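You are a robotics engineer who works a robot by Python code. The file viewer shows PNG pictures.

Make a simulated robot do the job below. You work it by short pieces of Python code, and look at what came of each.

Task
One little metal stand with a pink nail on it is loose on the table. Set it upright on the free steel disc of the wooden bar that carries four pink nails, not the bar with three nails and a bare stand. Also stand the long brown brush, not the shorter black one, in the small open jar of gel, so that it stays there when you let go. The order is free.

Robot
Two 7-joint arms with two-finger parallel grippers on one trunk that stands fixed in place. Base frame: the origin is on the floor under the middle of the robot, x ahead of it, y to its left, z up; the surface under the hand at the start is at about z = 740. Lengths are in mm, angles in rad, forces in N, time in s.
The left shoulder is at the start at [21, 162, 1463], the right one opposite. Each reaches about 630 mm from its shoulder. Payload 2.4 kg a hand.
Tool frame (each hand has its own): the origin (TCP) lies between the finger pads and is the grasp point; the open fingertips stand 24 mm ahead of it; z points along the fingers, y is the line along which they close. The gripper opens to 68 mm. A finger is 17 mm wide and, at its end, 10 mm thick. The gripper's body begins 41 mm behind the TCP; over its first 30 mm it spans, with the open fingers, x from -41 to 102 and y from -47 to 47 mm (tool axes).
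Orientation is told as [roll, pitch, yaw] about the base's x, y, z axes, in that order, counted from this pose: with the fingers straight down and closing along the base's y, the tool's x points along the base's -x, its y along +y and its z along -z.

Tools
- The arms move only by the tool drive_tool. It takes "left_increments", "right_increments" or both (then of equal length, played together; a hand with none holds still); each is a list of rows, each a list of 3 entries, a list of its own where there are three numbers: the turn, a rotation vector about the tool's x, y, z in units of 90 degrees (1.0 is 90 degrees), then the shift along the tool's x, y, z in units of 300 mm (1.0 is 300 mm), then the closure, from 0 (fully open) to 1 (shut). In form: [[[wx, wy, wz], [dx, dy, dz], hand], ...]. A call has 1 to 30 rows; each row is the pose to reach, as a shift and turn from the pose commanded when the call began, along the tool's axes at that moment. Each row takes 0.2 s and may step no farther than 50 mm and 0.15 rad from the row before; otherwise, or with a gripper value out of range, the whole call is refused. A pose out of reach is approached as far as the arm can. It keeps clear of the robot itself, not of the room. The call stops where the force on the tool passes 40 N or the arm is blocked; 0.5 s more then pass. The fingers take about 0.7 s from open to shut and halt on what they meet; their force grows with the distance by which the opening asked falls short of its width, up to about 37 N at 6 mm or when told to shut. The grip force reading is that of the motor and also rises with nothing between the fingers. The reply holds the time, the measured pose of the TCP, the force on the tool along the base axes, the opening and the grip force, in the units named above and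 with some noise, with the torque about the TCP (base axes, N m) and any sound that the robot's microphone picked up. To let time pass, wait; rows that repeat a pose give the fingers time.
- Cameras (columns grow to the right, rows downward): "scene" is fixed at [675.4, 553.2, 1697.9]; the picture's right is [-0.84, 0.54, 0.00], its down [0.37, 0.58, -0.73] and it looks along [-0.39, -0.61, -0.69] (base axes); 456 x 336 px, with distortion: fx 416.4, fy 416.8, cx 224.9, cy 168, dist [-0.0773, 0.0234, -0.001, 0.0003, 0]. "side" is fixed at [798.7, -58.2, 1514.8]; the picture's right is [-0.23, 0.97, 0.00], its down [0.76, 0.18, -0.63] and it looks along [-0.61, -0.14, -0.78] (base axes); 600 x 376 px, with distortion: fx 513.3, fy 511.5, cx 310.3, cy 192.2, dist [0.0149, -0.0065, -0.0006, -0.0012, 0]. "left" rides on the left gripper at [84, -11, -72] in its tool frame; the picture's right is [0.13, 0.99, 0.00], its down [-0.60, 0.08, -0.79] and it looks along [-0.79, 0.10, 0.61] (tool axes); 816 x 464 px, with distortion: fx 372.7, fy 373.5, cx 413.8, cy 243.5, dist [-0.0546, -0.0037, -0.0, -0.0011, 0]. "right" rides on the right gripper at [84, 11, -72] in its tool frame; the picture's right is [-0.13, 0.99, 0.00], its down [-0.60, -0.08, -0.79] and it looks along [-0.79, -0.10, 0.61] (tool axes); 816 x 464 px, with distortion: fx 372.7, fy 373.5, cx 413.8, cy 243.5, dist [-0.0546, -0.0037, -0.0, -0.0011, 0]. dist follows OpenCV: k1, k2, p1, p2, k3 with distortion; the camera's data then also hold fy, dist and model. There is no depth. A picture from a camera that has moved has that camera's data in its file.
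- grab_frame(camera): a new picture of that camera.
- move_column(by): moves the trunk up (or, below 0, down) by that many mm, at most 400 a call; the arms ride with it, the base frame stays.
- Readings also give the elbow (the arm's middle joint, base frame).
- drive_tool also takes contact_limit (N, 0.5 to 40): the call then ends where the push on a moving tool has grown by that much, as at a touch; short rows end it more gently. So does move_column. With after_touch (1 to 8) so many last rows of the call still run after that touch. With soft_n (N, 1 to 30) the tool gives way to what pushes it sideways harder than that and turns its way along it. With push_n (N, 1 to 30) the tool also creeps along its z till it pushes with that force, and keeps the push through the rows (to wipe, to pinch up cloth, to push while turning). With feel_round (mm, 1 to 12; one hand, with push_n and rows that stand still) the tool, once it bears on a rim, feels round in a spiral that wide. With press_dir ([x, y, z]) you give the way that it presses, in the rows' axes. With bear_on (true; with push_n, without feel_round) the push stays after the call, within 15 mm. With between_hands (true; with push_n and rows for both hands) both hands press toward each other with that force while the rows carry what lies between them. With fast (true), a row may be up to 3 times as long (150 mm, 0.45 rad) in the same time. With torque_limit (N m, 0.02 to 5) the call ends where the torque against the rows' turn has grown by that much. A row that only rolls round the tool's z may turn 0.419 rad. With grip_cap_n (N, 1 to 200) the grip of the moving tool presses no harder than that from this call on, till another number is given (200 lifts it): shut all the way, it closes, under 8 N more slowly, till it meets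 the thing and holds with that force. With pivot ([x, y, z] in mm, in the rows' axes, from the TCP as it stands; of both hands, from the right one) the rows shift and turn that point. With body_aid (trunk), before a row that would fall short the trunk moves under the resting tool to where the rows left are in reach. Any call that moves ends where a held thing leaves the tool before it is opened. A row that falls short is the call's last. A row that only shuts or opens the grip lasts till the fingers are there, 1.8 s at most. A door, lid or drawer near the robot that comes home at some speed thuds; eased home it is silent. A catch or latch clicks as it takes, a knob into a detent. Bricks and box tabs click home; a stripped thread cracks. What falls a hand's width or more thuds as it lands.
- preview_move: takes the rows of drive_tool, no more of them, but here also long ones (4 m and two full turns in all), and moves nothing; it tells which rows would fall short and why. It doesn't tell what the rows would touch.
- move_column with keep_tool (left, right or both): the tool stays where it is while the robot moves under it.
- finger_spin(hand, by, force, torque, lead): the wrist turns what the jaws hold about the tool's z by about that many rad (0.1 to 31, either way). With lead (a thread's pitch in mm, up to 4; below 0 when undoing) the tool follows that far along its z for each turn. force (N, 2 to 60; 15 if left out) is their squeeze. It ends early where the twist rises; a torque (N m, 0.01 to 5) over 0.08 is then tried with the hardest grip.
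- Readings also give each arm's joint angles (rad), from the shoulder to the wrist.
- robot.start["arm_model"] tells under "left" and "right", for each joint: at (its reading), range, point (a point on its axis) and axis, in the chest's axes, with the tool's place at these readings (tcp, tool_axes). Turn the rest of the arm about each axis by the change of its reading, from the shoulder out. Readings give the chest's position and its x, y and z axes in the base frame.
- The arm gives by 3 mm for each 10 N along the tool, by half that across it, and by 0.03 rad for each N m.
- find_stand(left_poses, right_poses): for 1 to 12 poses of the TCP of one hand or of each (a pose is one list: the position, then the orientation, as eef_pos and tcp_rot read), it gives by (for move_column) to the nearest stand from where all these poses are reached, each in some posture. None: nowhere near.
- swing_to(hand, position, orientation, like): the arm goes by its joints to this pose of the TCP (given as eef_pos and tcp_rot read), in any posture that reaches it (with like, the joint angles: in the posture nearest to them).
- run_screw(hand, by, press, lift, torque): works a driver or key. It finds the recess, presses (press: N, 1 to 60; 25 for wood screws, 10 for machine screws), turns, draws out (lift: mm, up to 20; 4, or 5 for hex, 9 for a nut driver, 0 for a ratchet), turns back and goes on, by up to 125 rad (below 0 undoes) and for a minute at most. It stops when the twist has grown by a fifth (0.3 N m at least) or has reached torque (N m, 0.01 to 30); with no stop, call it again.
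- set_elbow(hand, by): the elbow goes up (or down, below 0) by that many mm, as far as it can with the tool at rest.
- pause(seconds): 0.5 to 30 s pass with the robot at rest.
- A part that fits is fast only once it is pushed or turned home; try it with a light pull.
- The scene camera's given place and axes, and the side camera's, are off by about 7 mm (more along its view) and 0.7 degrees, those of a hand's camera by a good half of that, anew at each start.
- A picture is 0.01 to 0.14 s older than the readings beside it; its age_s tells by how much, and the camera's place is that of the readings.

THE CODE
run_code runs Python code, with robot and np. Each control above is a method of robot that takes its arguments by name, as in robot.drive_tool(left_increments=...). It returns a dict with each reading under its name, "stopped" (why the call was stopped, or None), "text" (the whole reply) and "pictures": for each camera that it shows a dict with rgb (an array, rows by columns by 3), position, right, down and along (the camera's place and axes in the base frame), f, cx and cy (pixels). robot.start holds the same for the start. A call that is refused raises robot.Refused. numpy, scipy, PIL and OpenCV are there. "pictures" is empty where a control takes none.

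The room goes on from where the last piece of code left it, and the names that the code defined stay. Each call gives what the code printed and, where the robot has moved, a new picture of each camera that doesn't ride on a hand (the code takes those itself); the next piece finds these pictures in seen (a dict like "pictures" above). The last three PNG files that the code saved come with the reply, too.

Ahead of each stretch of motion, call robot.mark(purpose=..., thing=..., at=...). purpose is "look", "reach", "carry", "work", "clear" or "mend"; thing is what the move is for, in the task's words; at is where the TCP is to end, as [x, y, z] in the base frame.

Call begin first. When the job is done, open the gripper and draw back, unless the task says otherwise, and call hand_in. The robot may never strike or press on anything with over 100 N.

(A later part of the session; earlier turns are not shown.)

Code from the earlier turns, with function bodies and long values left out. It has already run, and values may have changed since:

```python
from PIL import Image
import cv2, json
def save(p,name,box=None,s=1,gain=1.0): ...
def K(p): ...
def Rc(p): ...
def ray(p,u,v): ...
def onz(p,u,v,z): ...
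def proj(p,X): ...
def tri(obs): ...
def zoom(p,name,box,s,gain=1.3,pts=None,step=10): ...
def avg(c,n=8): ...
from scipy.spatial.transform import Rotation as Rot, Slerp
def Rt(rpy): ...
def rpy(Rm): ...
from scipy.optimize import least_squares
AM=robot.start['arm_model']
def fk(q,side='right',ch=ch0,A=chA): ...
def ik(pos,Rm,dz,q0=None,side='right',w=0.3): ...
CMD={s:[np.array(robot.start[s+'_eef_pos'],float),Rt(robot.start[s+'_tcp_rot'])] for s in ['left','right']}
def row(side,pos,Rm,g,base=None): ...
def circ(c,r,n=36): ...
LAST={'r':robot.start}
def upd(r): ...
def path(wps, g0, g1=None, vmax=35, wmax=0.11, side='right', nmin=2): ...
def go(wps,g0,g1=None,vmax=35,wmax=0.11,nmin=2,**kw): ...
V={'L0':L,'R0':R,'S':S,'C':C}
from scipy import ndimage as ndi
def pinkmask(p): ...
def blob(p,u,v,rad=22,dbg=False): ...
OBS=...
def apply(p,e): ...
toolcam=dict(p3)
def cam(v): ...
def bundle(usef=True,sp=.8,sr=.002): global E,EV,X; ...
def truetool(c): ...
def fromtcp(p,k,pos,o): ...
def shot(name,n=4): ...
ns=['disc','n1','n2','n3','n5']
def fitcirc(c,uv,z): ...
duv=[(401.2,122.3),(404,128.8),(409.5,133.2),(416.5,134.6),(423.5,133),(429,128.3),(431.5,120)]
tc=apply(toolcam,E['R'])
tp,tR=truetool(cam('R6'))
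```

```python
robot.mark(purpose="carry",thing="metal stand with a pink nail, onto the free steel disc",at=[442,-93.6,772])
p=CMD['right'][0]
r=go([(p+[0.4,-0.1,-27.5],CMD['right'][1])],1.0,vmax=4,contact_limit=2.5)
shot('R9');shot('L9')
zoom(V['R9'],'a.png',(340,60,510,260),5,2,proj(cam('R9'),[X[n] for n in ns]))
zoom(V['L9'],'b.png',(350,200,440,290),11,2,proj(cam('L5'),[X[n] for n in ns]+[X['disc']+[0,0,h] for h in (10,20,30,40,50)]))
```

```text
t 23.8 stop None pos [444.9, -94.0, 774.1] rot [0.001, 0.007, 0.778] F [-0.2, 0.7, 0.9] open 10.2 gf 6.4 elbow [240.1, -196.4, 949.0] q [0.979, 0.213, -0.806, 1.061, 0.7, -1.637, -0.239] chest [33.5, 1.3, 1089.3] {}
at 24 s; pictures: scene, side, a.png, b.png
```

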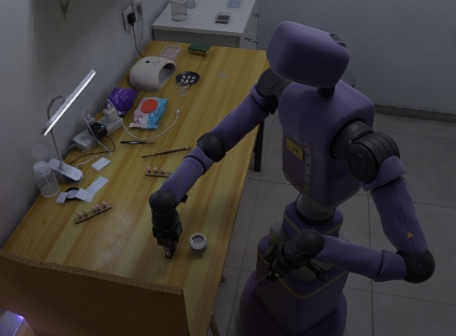

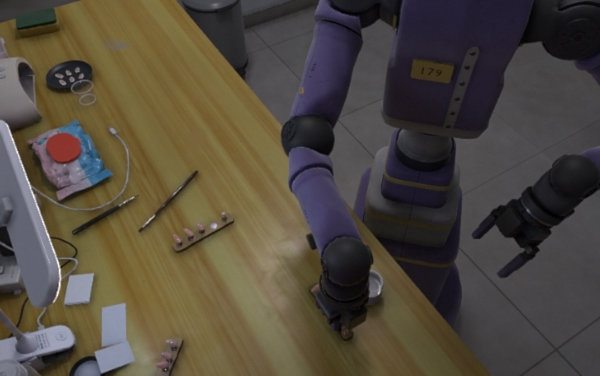

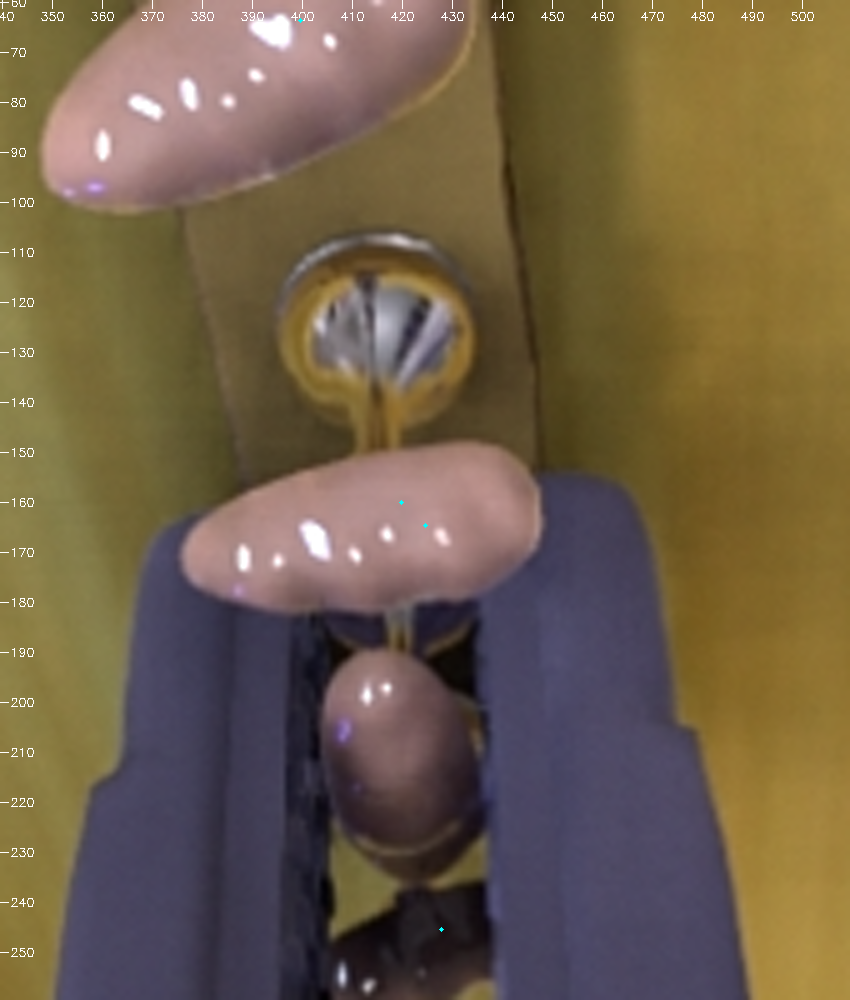

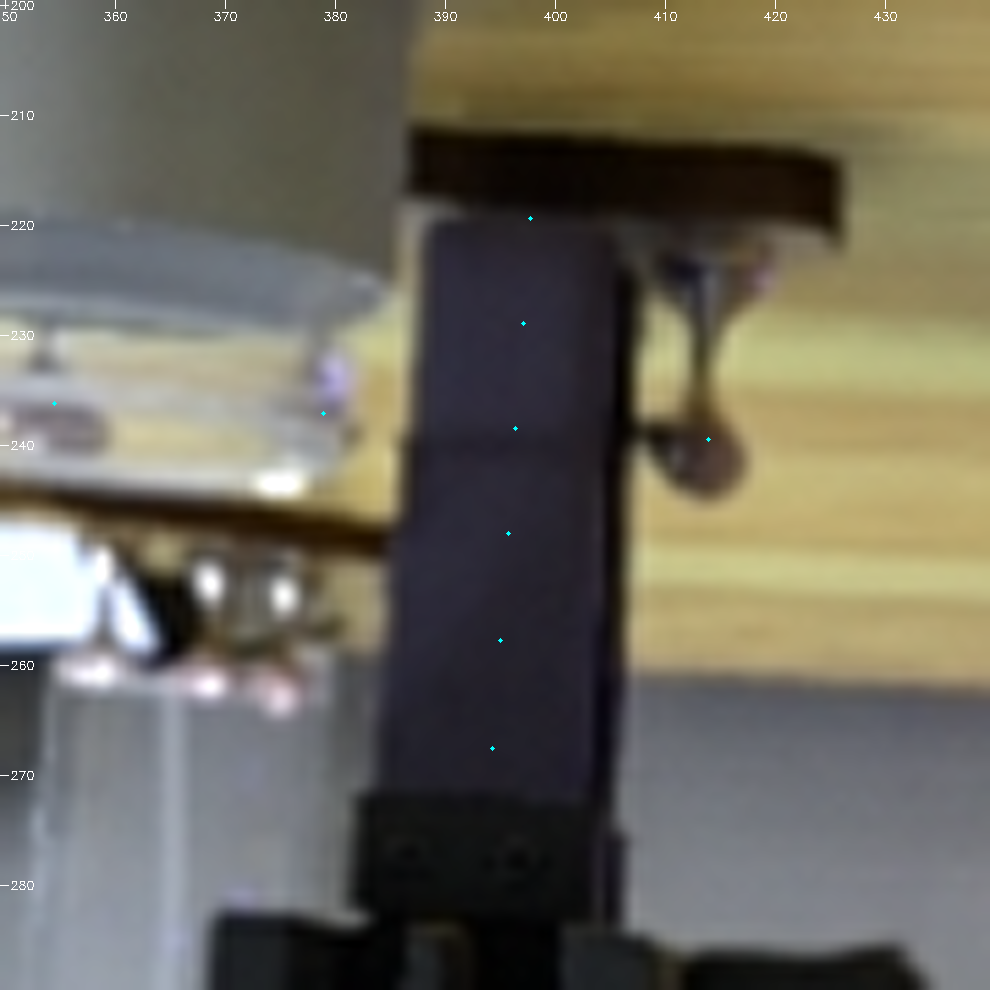

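```python
c8=cam('R8')
pts8=[((412.3,77.6),747.7),((412.0,59.8),746.9),((379.6,111.5),766.4),((439.6,103),765.5),((358,40),766.4)]
uv9=[(414.8,126.8),(414.6,106),(375.7,171),(447.8,163),(348,92.5)]
XX=np.array([onz(c8,*uv,z) for uv,z in pts8]);print(XX)
def locate(c,XX,uv):
    def f(d):
        q=dict(c);q['position']=c['position']+d;return np.r_[(proj(q,XX)-uv).ravel(),d/3]
    s=least_squares(f,np.zeros(3));q=dict(c);q['position']=c['position']+s.x;print('d',s.x,'res',s.fun[:-3]);return q
c9=locate(cam('R9'),XX,np.array(uv9));tp,tR=truetool(c9);print(tp,'disc in tool',tR.T@(X['disc']-tp))
cor=[tp+tR@np.array([sx*8.5,y,z]) for sx in (-1,1) for y in (5.1,15,-5.1,-15) for z in (24,4)]
zoom(V['L9'],'b.png',(370,205,430,255),18,2.5,proj(cam('L5'),cor+[X['disc'],X['n5']])+[-0.6,1.0])
```

```text
[[ 428.38 -106.33  747.7 ]
 [ 423.7  -109.98  746.9 ]
 [ 435.85 -113.87  766.4 ]
 [ 422.39 -100.14  765.5 ]
 [ 420.7  -130.88  766.4 ]]
d [-1.7   0.98 -1.6 ] res [ 0.06 -1.56  0.01 -0.39 -0.    0.72  0.4  -0.88 -0.33  1.56]
[443.2  -93.02 772.5 ] disc in tool [ 1.94  0.13 25.63]
at 24 s; pictures: b.png
```

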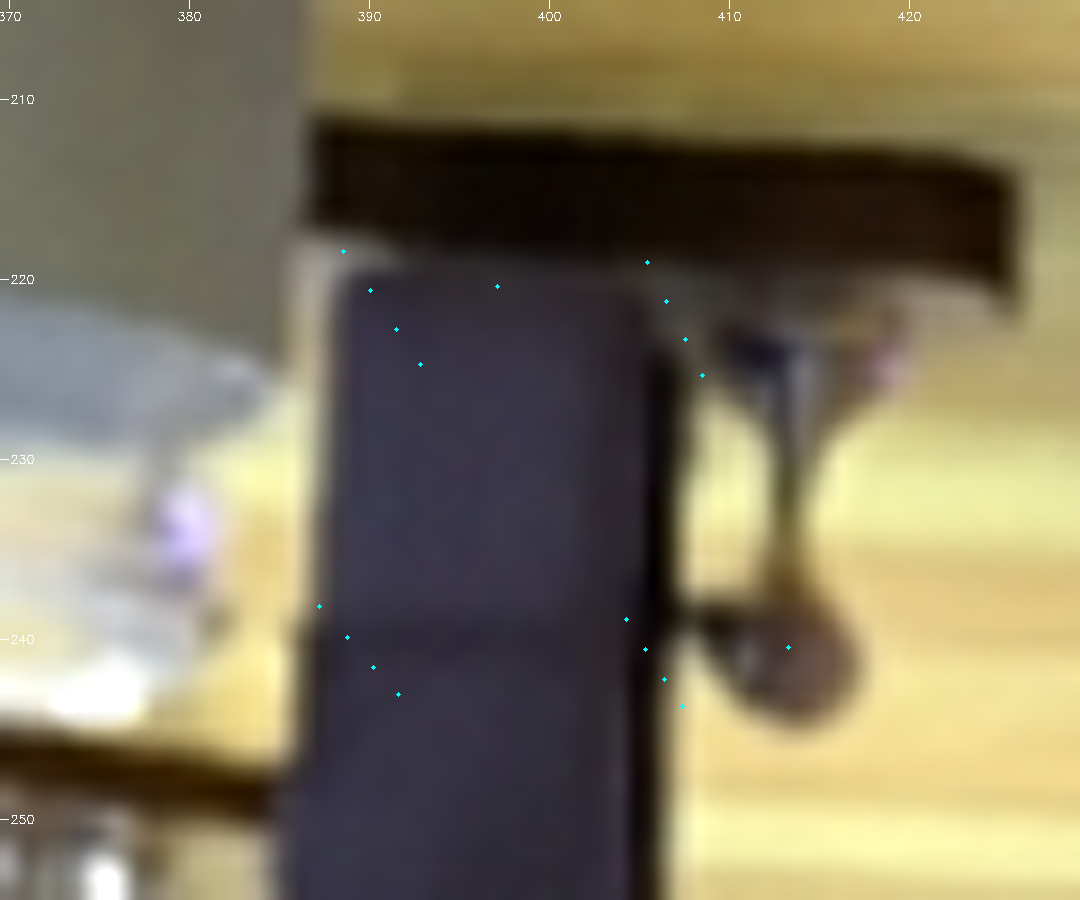

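```python
robot.mark(purpose="carry",thing="metal stand with a pink nail, onto the free steel disc",at=[442,-94,771.5])
rows=[[[0,0,0],[min(1,(i+1)/2)*0.7/300,0,0.6*(i+1)/300],1.0] for i in range(8)]
r=upd(robot.drive_tool(right_increments=rows,contact_limit=2.0));print(r['text'])
shot('R10');shot('L10')
zoom(V['R10'],'a.png',(340,60,510,260),5,2)
zoom(V['L10'],'b.png',(370,205,430,255),18,2.5)
```

```text
t 25.1 stop stopped in row 4 (right hand): the force on the tool changed by as much as was asked; the commanded pose now lies on the row's line, as far along as the tool got pos [442.7, -94.8, 772.9] rot [0.001, 0.007, 0.778] F [0.2, -0.8, 0.3] open 10.2 gf 6.2 elbow [241.1, -197.5, 948.5] q [0.974, 0.215, -0.806, 1.065, 0.7, -1.635, -0.237] chest [33.5, 1.3, 1089.2] {}
time: 25.1
left_eef_pos: [284.0, 132.2, 810.8]
left_tcp_rot: [-0.001, -0.504, -0.998]
left_force: [-0.7, -0.2, -0.2]
left_ft_torque: [-0.03, -0.01, 0.02]
left_opening: 68.1
left_grip_force: 0.1
left_joint angles: [0.164, 0.988, -0.49, 2.325, 0.932, -1.192, -0.134]
left_elbow: [78.3, 353.7, 943.5]
right_eef_pos: [442.7, -94.8, 772.9]
right_tcp_rot: [0.001, 0.007, 0.778]
right_force: [0.2, -0.8, 0.3]
right_ft_torque: [0.01, 0.0, 0.01]
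right_opening: 10.2
right_grip_force: 6.2
right_joint angles: [0.974, 0.215, -0.806, 1.065, 0.7, -1.635, -0.237]
right_elbow: [241.1, -197.5, 948.5]
right joints allow a turn about the tool's z of: [3.84, -2.967]
trunk travel left (down, up): [-302.0, 547.0]
chest position: [33.5, 1.3, 1089.2]
chest axes: [[0.9931, -0.0001, -0.1172], [0.0, 1.0, -0.0009], [0.1172, 0.0009, 0.9931]]
stopped in row 4 (right hand): the force on the tool changed by as much as was asked; the commanded pose now lies on the row's line, as far along as the tool got
at 25 s; pictures: scene, side, a.png, b.png
```

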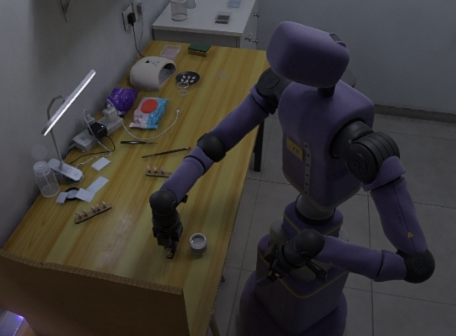

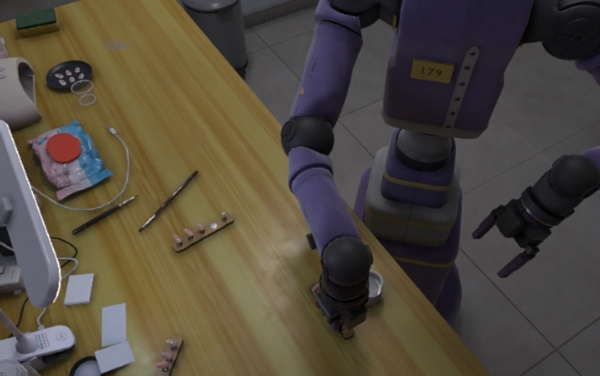

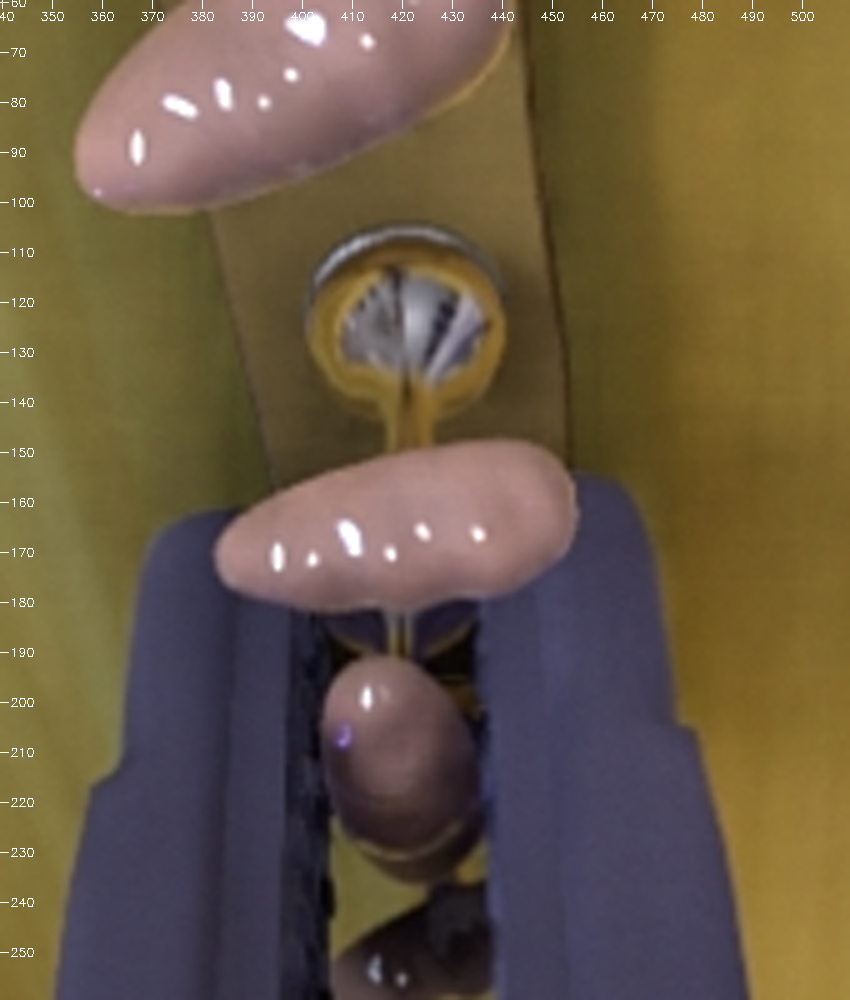

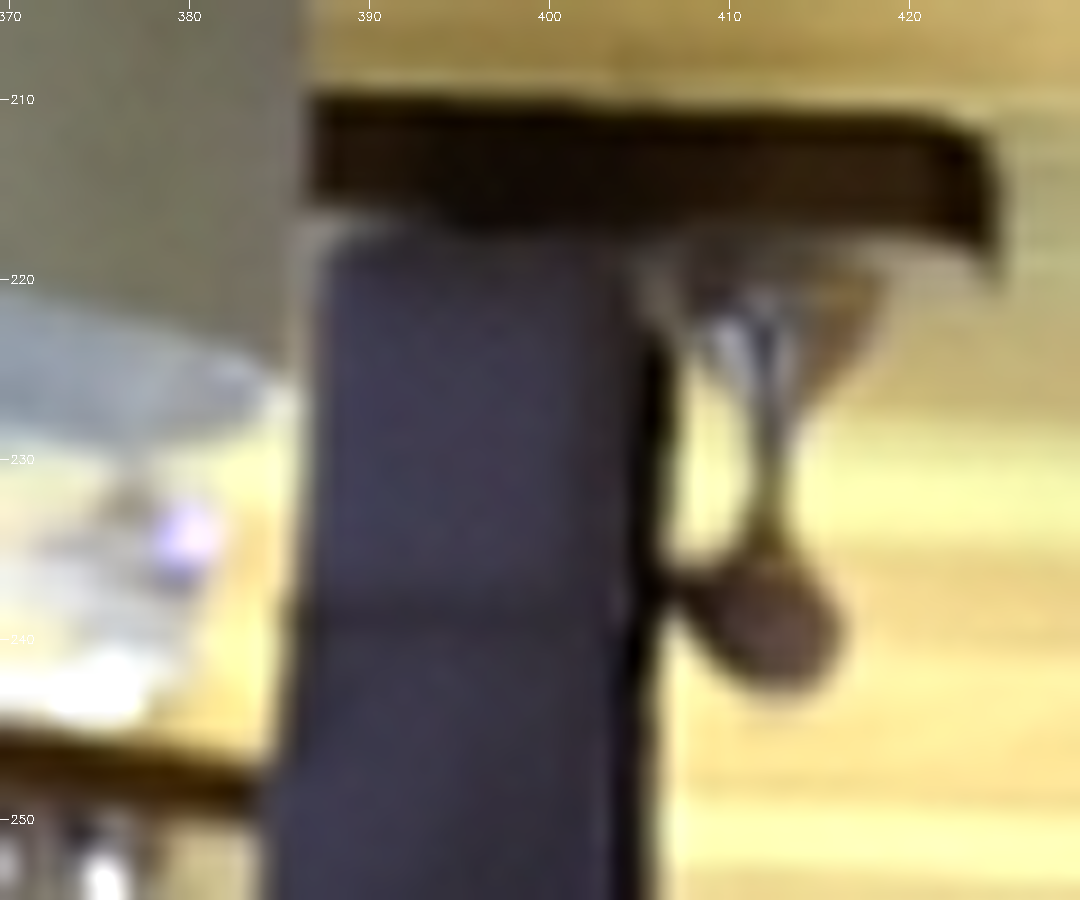

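```python
def crop(p,box,s,gain):
    zoom(p,'tmp.png',box,s,gain); return np.array(Image.open('tmp.png'))
a=np.vstack([crop(V[k],(310,200,440,250),9,2.2) for k in ['L8','L9','L10']])
b=np.hstack([crop(V[k],(330,0,500,330),3,2.2) for k in ['R8','R9','R10']])
V['S10']=avg('side')
c_=np.hstack([crop(V[k],(300,275,370,350),7,1.6) for k in ['S','S8','S10']])
import os;os.remove('tmp.png')
Image.fromarray(a).save('a.png');Image.fromarray(b).save('b.png');Image.fromarray(c_).save('c.png')
```

```text
at 25 s; pictures: a.png, b.png, c.png
```

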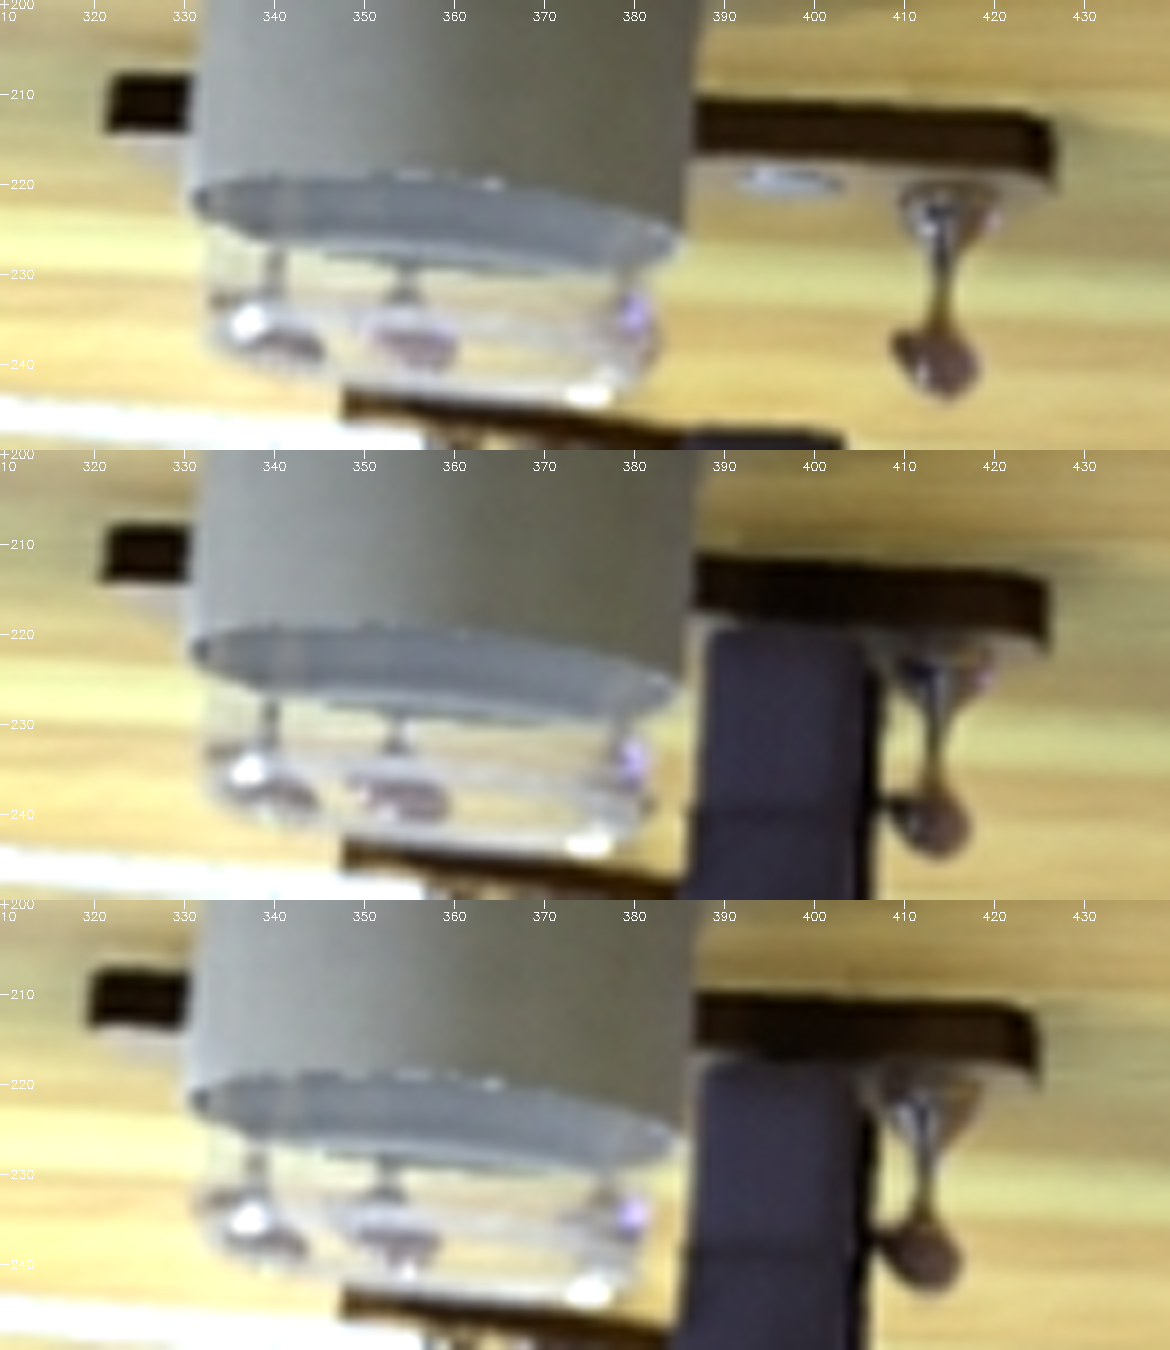

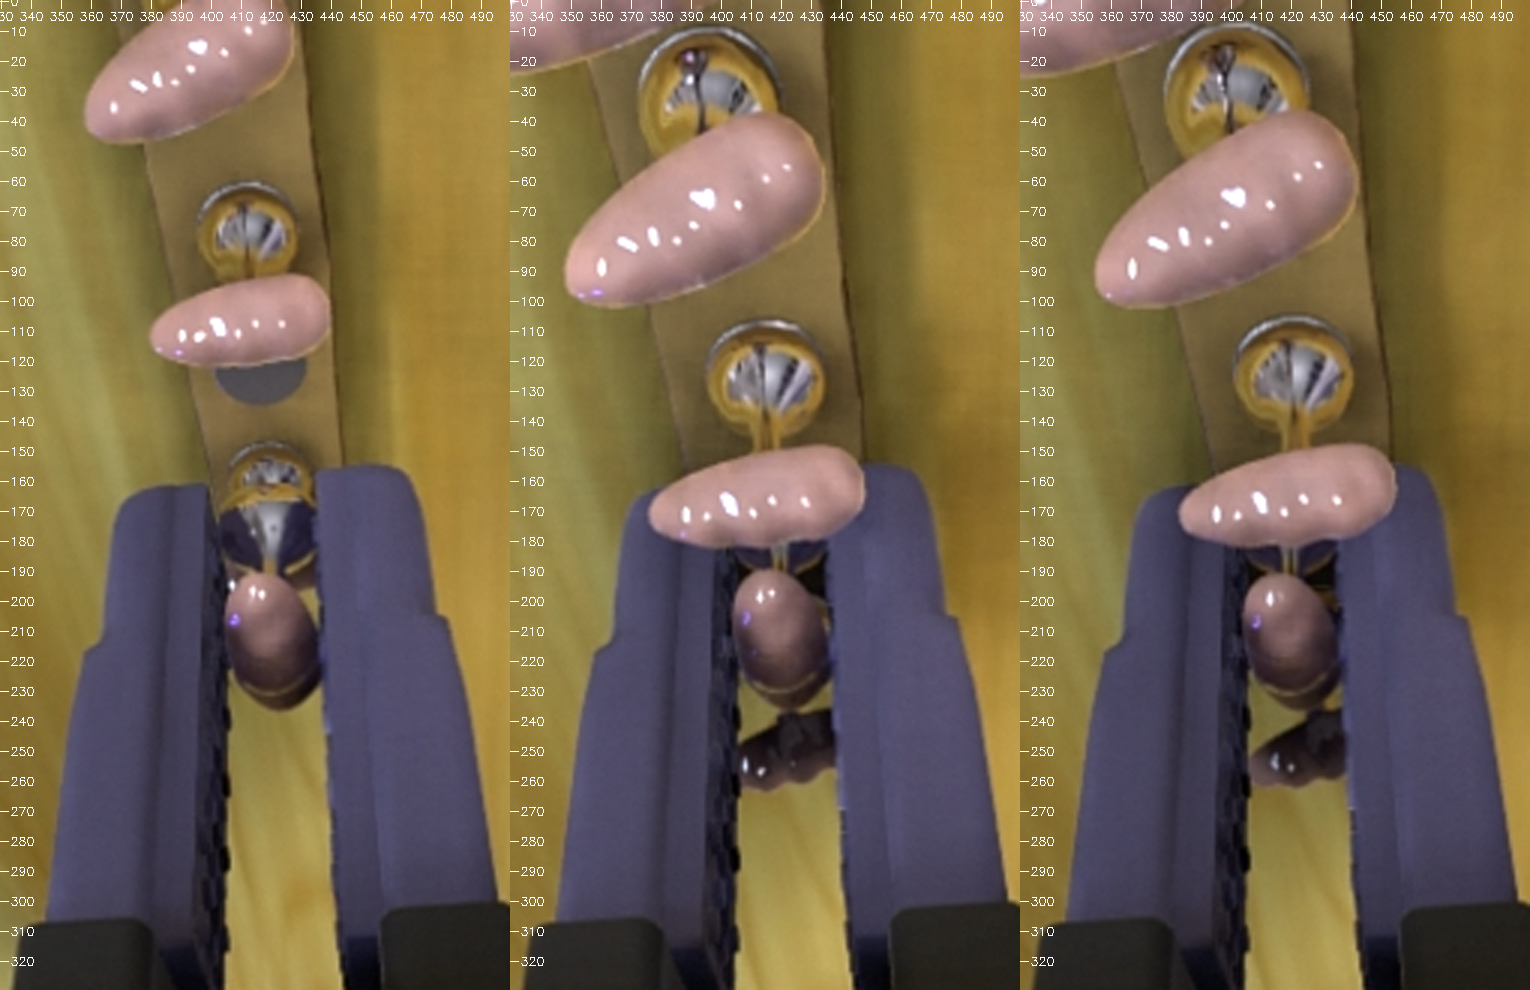

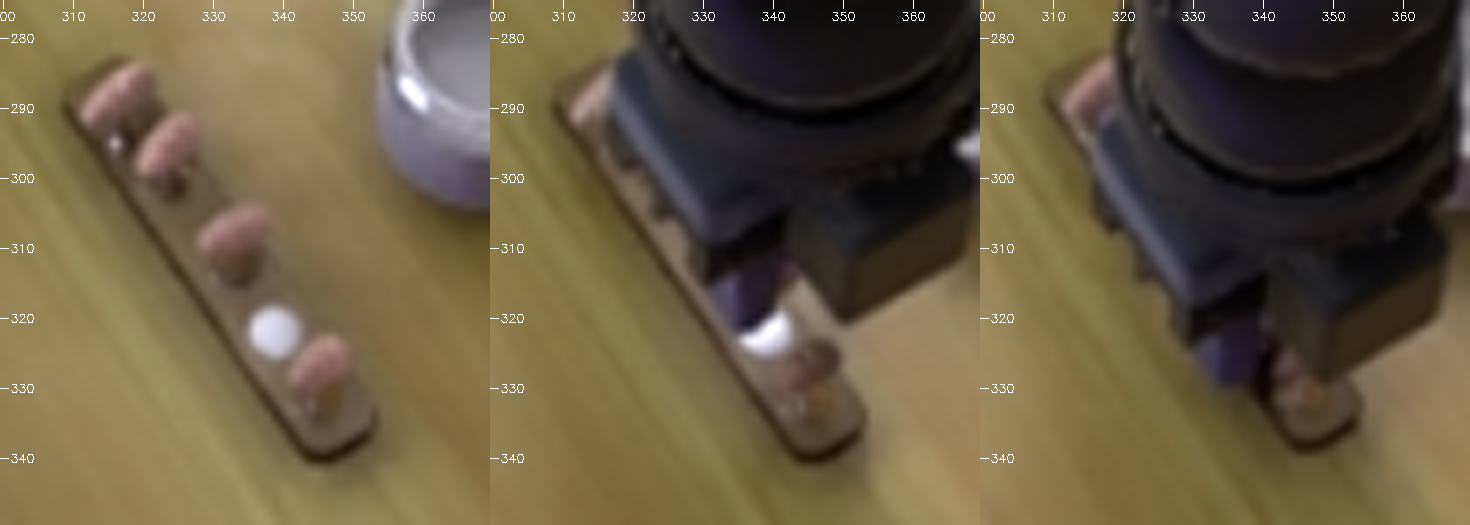

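```python
def edges(p,v,ul,ur,w=4):
    g=p['rgb'][v-1:v+2].mean(0); out=[]
    for u0 in (ul,ur):
        us=np.arange(int(u0)-w,int(u0)+w+1); f=g[:,2]/g[:,1]; f=ndi.gaussian_filter1d(f,0.8); d=np.abs(np.gradient(f))[us]; d=d**3
        out.append((us*d).sum()/d.sum())
    return out
for k,z,rowsv in [('R8',56,[(55,379,434),(70,382,436),(85,385,438),(127,393,441),(140,396,442.5),(150,398,443.5)]),('R9',25.4,[(106,377,443),(120,380.5,445),(135,383.5,446.5),(145,386,447)]),('R10',25.4,[(106,383,449),(120,386.5,451),(135,390,452.5),(145,392,453)])]:
    for v,ul,ur in rowsv:
        a,b=edges(V[k],v,ul,ur);A=onz(tc,a,v,z);B=onz(tc,b,v,z);print(k,v,round(a,1),round(b,1),(A+B)/2,round(B[1]-A[1],1))
print('n3base',onz(tc,412.3,77.6,55.2),onz(tc,414.8,126.8,24.5),onz(tc,421,125,24.5),'disc',onz(tc,416.3,120.3,56))
for a,b in [('R9','R10')]:
    for box in [(100,0,330,140),(500,0,800,140)]:
        A=V[a]['rgb'][box[1]:box[3],box[0]:box[2]];B=V[b]['rgb'][box[1]:box[3],box[0]:box[2]]
        f=lambda A:(A[...,0]/(A[...,1]+5)).astype(np.float32)
        print(cv2.findTransformECC(f(A),f(B),np.eye(2,3,dtype=np.float32),cv2.MOTION_TRANSLATION))
```

```text
R8 55 377.5 434.0 [26.01 -1.1  56.  ] 18.7
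R8 70 381.2 436.4 [20.68 -0.8  56.  ] 18.9
R8 85 384.3 440.2 [15.   -0.35 56.  ] 19.8
R8 127 392.2 441.0 [-2.75 -0.99 56.  ] 19.0
R8 140 395.2 442.2 [-9.02 -0.91 56.  ] 18.9
R8 150 397.3 443.0 [-14.13  -0.89  56.  ] 18.9
R9 106 375.9 442.0 [25.96  0.03 25.4 ] 18.5
R9 120 379.0 444.8 [21.31  0.24 25.4 ] 19.0
R9 135 383.1 446.6 [15.99  0.42 25.4 ] 19.0
R9 145 385.1 447.3 [12.24  0.39 25.4 ] 19.1
R10 106 381.3 448.0 [25.75  1.62 25.4 ] 18.6
R10 120 384.8 450.1 [21.1   1.84 25.4 ] 18.8
R10 135 388.3 452.3 [15.77  2.06 25.4 ] 19.2
R10 145 390.9 452.7 [12.02  2.1  25.4 ] 19.0
n3base [18.18  0.07 55.2 ] [19.5   0.85 24.5 ] [19.88  2.72 24.5 ] disc [ 0.28 -0.73 56.  ]
(0.9541324083463114, array([[ 1.  ,  0.  , -1.88],
       [ 0.  ,  1.  ,  1.61]], dtype=float32))
(0.9476514228506706, array([[ 1.  ,  0.  , -1.38],
       [ 0.  ,  1.  ,  4.98]], dtype=float32))
at 25 s; pictures: none, as the robot has not moved
```

```python
robot.mark(purpose="carry",thing="metal stand with a pink nail, centred on the steel disc",at=[440,-94.2,772.3])
rows=[[[0,0,0],[0,0,0.6/300],1.0]]+[[[0,0,0],[1.5*f/300,2.2*f/300,0.6/300],1.0] for f in (1/3,2/3,1)]
r=upd(robot.drive_tool(right_increments=rows))
shot('R11');shot('L11')
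a=np.vstack([crop(V[k],(310,200,440,250),9,2.2) for k in ['L10','L11']])
b=np.hstack([crop(V[k],(350,60,490,270),5,2.2) for k in ['R10','R11']])
os.remove('tmp.png');Image.fromarray(a).save('a.png');Image.fromarray(b).save('b.png')
```

```text
t 26.2 stop None pos [441.1, -94.2, 772.8] rot [0.0, 0.005, 0.778] F [-0.3, 0.4, 1.4] open 10.2 gf 6.2 elbow [239.2, -191.4, 947.2] q [0.967, 0.216, -0.806, 1.08, 0.698, -1.639, -0.23] chest [33.3, 1.3, 1089.3] {}
at 26 s; pictures: scene, side, a.png, b.png
```

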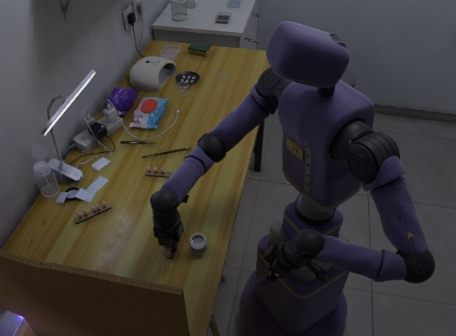

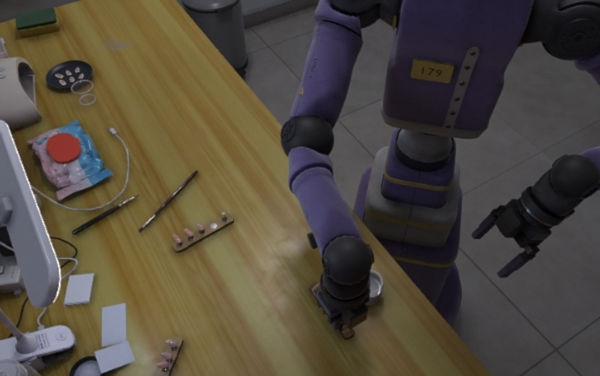

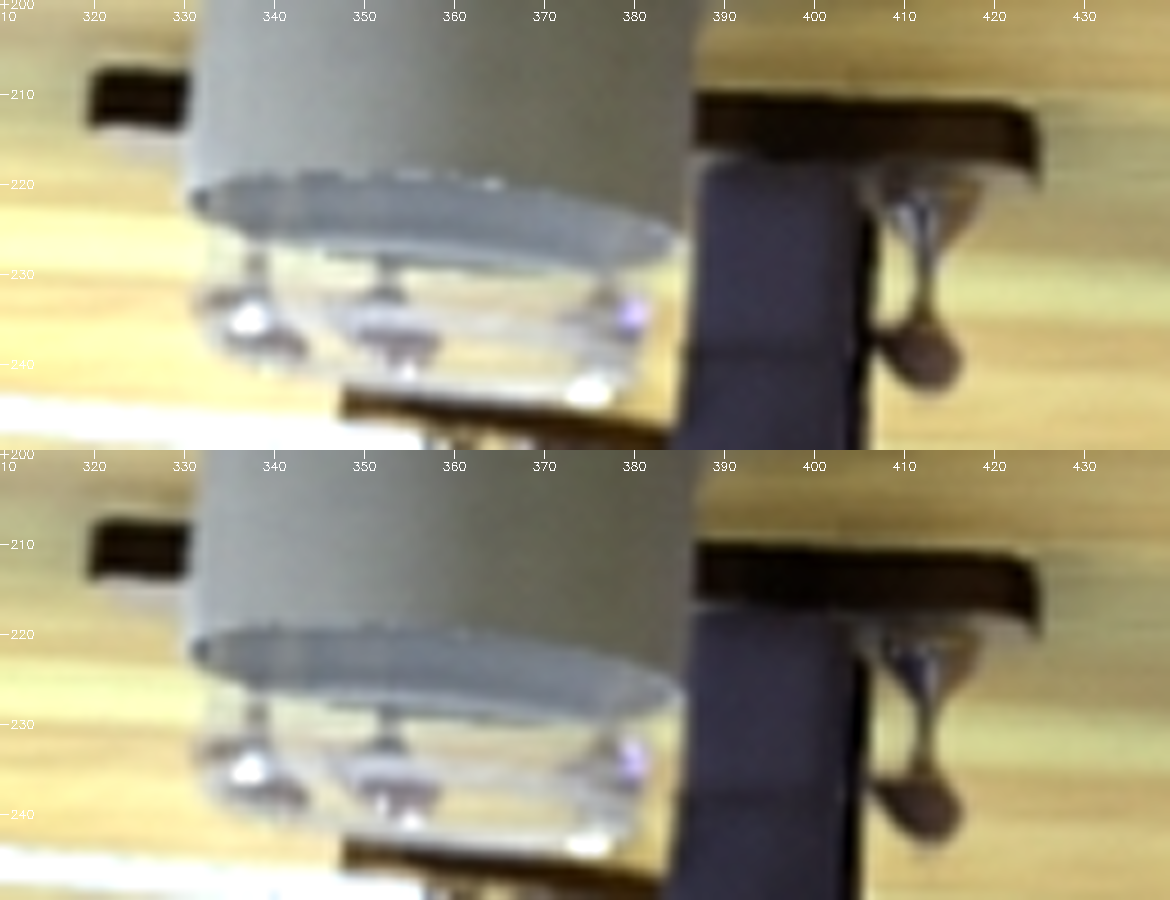

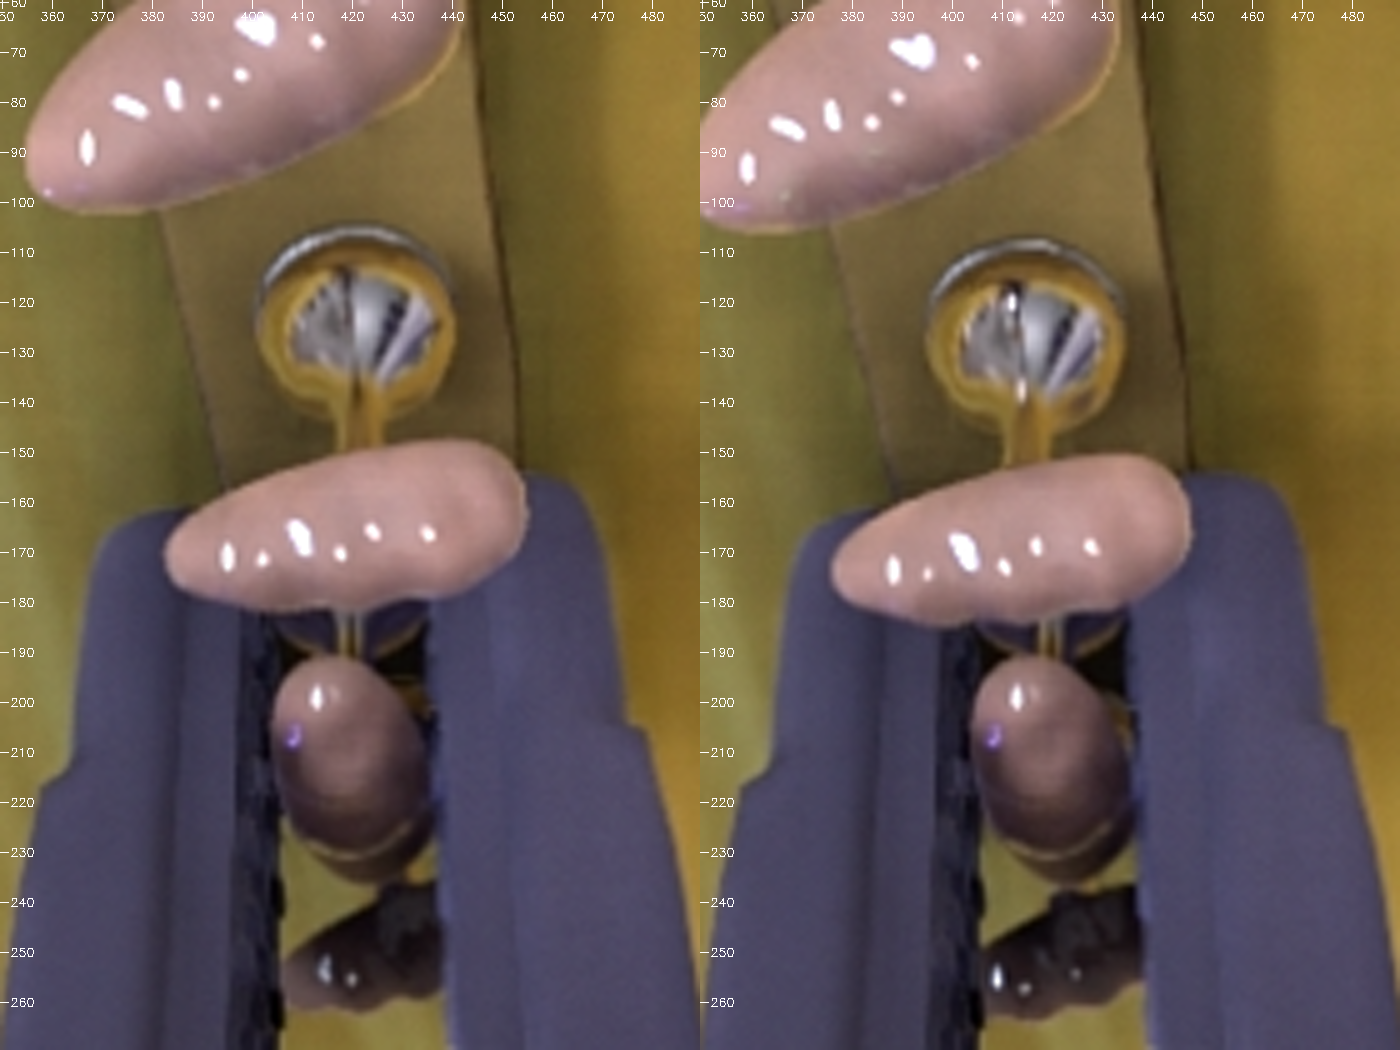

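```python
robot.mark(purpose="clear",thing="metal stand with a pink nail",at=[441,-94,812])
rows=[[[0,0,0],[0,0,0],0.7]]+[[[0,0,0],[0,0,-d/300],0.7] for d in (3,9,18,29,39)]
r=upd(robot.drive_tool(right_increments=rows))
shot('R12');shot('L12')
zoom(V['R12'],'a.png',(340,10,510,220),5,2)
zoom(V['L12'],'b.png',(350,200,440,270),12,2.2)
```

```text
t 28.5 stop None pos [441.5, -94.1, 810.7] rot [0.0, 0.007, 0.778] F [-0.2, 0.3, 0.1] open 19.7 gf 0.0 elbow [243.4, -202.3, 954.7] q [1.009, 0.243, -0.777, 1.199, 0.728, -1.773, -0.188] chest [33.5, 1.3, 1089.2] {}
at 28 s; pictures: scene, side, a.png, b.png
```

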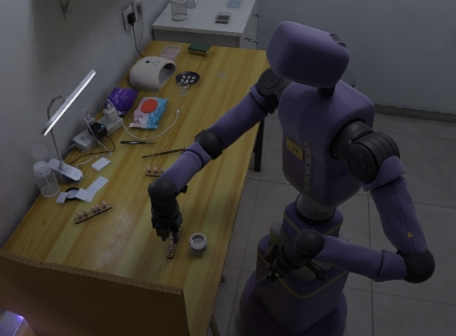

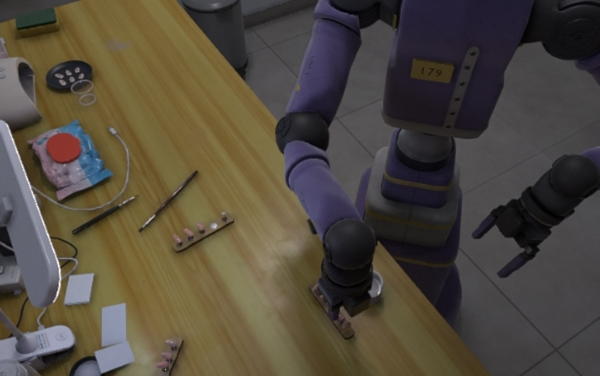

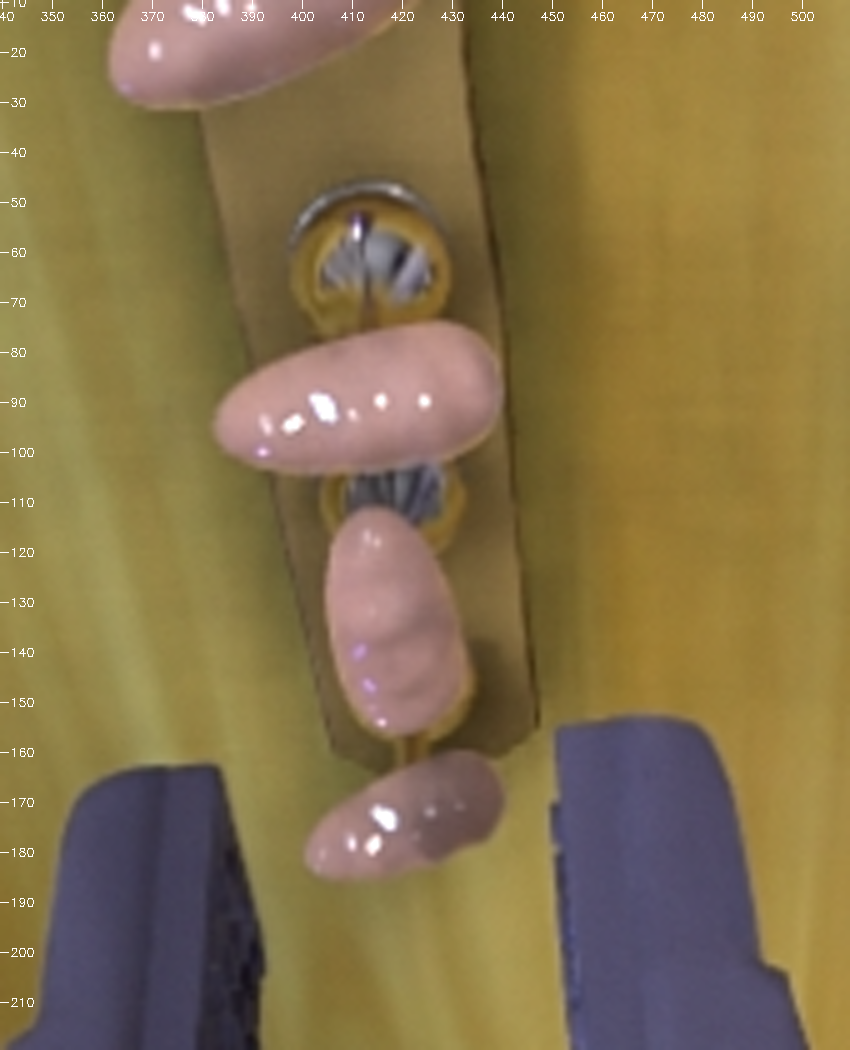

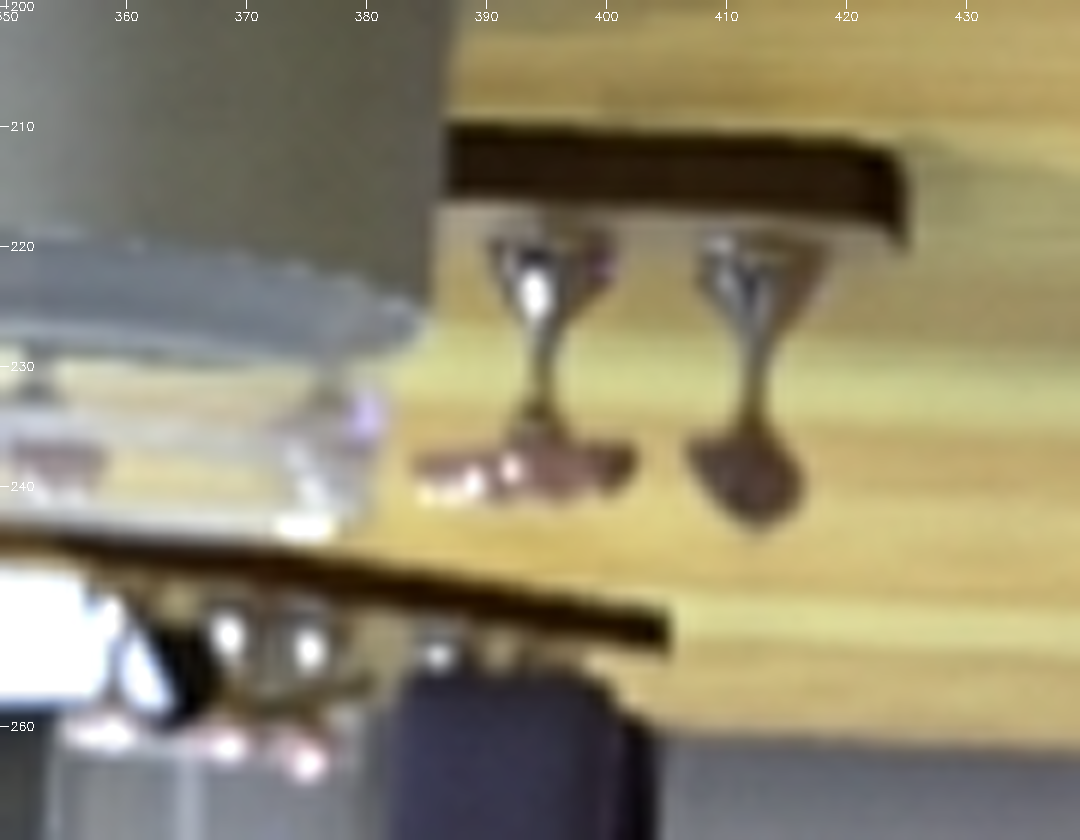

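```python
r=LAST['r'];ch=np.array(r['chest position']);A_=np.array(r['chest axes']).T
def ik2(pos,Rm,q0,w=1.):
    rg=np.array(AM['right']['range'])
    def f(q):
        p,Ro,_=fk(q,'right',ch,A_); return np.r_[p-pos,200*Rot.from_matrix(Ro@Rm.T).as_rotvec(),w*(q-q0)]
    s=least_squares(f,np.clip(q0,rg[:,0]+.09,rg[:,1]-.09),bounds=(rg[:,0]+.08,rg[:,1]-.08))
    return s.x,np.linalg.norm(s.fun[:6]),fk(s.x,'right',ch,A_)[2]
qg,e,pts=ik2(np.array([258,-453.4,765]),Rt([0,0,-.29]),np.array([.2,.9,-.2,1.3,.9,-1.6,0]));print(qg,e,pts[3])
J=np.array([374.9,-59.3,0])
def leanR(psi,th): return Rt([0,np.pi/2-th,psi-np.pi])
for psi in [35,45,55,65,80,225,250]:
    ps=np.radians(psi);Rm=leanR(ps,np.radians(40));h=np.array([np.cos(ps),np.sin(ps),0])
    for tip in [J+[0,0,800],J-16*h+[0,0,745]]:
        tgt=tip+97*Rm[:,0]-21*Rm[:,2];q=qg
        sl=Slerp([0,1],Rot.from_matrix([Rt([0,0,-.29]),Rm]))
        for t in np.linspace(.1,1,6): q,e,pts=ik2(np.array([258,-453.4,820])*(1-t)+tgt*t,sl(t).as_matrix(),q)
        print(psi,tgt,q,round(e,1),pts[3],pts[5])
rows=path([([415,-150,828],Rt([0,0,.62])),([290,-395,835],Rt([0,0,-.15])),([258,-453.4,815],Rt([0,0,-.29]))],.7,.6)
print(len(rows),robot.preview_move(right_increments=rows)['text'])
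```

```text
[-0.04  1.    0.23  1.34  1.01 -1.49 -0.03] 0.006963167247342421 [  56.92 -363.75  962.18]
35 [412.8  -32.76 887.8 ] [ 0.34 -0.17 -0.11  2.07  0.25 -1.53  2.72] 0.0 [ 128.44 -114.73  864.66] [ 308.65 -105.64  994.58]
35 [399.69 -41.94 832.8 ] [ 0.17 -0.25 -0.01  2.02  0.26 -1.36  2.51] 0.0 [ 89.29 -99.88 857.91] [ 295.55 -114.82  939.58]
45 [407.61 -26.59 887.8 ] [ 0.38 -0.11 -0.11  2.04  0.43 -1.58  2.63] 0.0 [ 137.3  -130.52  865.39] [ 317.71 -116.44  994.58]
45 [396.3 -37.9 832.8] [ 0.22 -0.16 -0.02  1.97  0.44 -1.43  2.42] 0.0 [ 100.62 -121.39  855.62] [ 306.4  -127.76  939.58]
55 [401.44 -21.4  887.8 ] [ 0.42 -0.03 -0.12  1.99  0.62 -1.61  2.56] 0.0 [ 147.33 -149.53  867.95] [ 328.5  -125.5   994.58]
55 [392.26 -34.51 832.8 ] [ 0.27 -0.08 -0.02  1.92  0.6  -1.5   2.33] 0.0 [ 113.11 -139.57  856.46] [ 319.33 -138.62  939.58]
65 [394.45 -17.37 887.8 ] [ 0.47  0.06 -0.16  1.93  0.8  -1.62  2.49] 0.0 [ 158.19 -169.7   873.16] [ 340.7  -132.56  994.58]
65 [387.69 -31.87 832.8 ] [ 0.33 -0.01 -0.04  1.84  0.75 -1.56  2.24] 0.0 [ 126.57 -154.82  859.77] [ 333.95 -147.06  939.58]
80 [382.93 -13.74 887.8 ] [ 0.56  0.17 -0.23  1.81  1.05 -1.65  2.35] 0.0 [ 175.2  -194.15  885.38] [ 360.83 -138.91  994.58]
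80 [380.16 -29.5  832.8 ] [ 0.43  0.11 -0.13  1.71  0.98 -1.62  2.11] 0.0 [ 148.87 -182.99  869.8 ] [ 358.06 -154.67  939.58]
225 [342.19 -92.01 887.8 ] [ 1.77  0.02 -2.23  1.06  2.1  -1.93  0.11] 0.0 [ 290.3  -142.31 1092.9 ] [432.08  -2.12 994.54]
225 [353.5 -80.7 832.8] [ 1.54 -0.15 -2.27  0.65  2.01 -1.93 -0.06] 0.1 [ 279.19 -104.29 1037.55] [443.37   9.18 939.56]
250 [ 359.08 -102.77  887.8 ] [ 1.78  0.04 -2.15  1.24  1.77 -1.93 -0.12] 0.0 [ 290.48 -146.58 1095.56] [402.57  16.7  994.53]
250 [364.55 -87.74 832.8 ] [ 1.55 -0.06 -2.09  0.97  1.59 -1.93 -0.19] 0.0 [ 283.45 -121.6  1041.51] [408.04  31.73 939.54]
14 every row is in reach
at 28 s; pictures: scene, side
```

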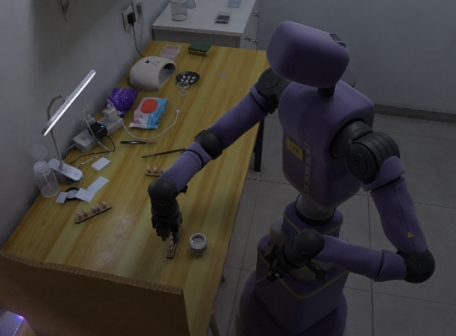

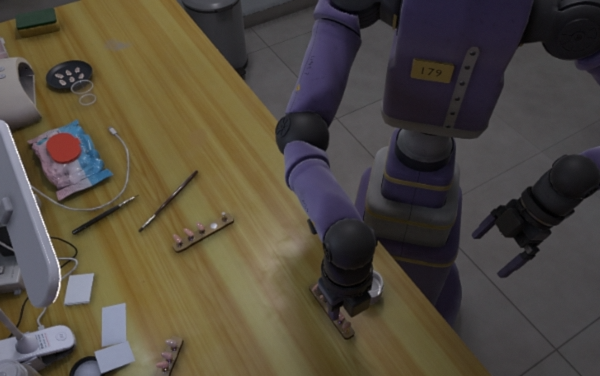

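```python
robot.mark(purpose="reach",thing="long brown brush",at=[258,-453.4,815])
r=upd(robot.drive_tool(right_increments=rows))
shot('R13');V['S13']=avg('side');V['C13']=avg('scene');shot('L13')
bl=np.linspace(X['brushtip'],X['brushend'],18)
zoom(V['R13'],'a.png',(300,0,560,340),4,1.8,proj(cam('R13'),bl[:14]),step=20)
zoom(V['S13'],'b.png',(290,255,400,350),9,1.5)
```

```text
t 32.5 stop None pos [256.1, -455.7, 812.8] rot [0.004, 0.002, -0.289] F [0.4, 0.2, -0.7] open 26.1 gf 0.0 elbow [75.2, -401.5, 1102.1] q [-0.082, 1.698, -0.433, 1.492, 1.784, -0.958, 0.127] chest [29.5, -1.4, 1088.8] {}
at 32 s; pictures: scene, side, a.png, b.png
```

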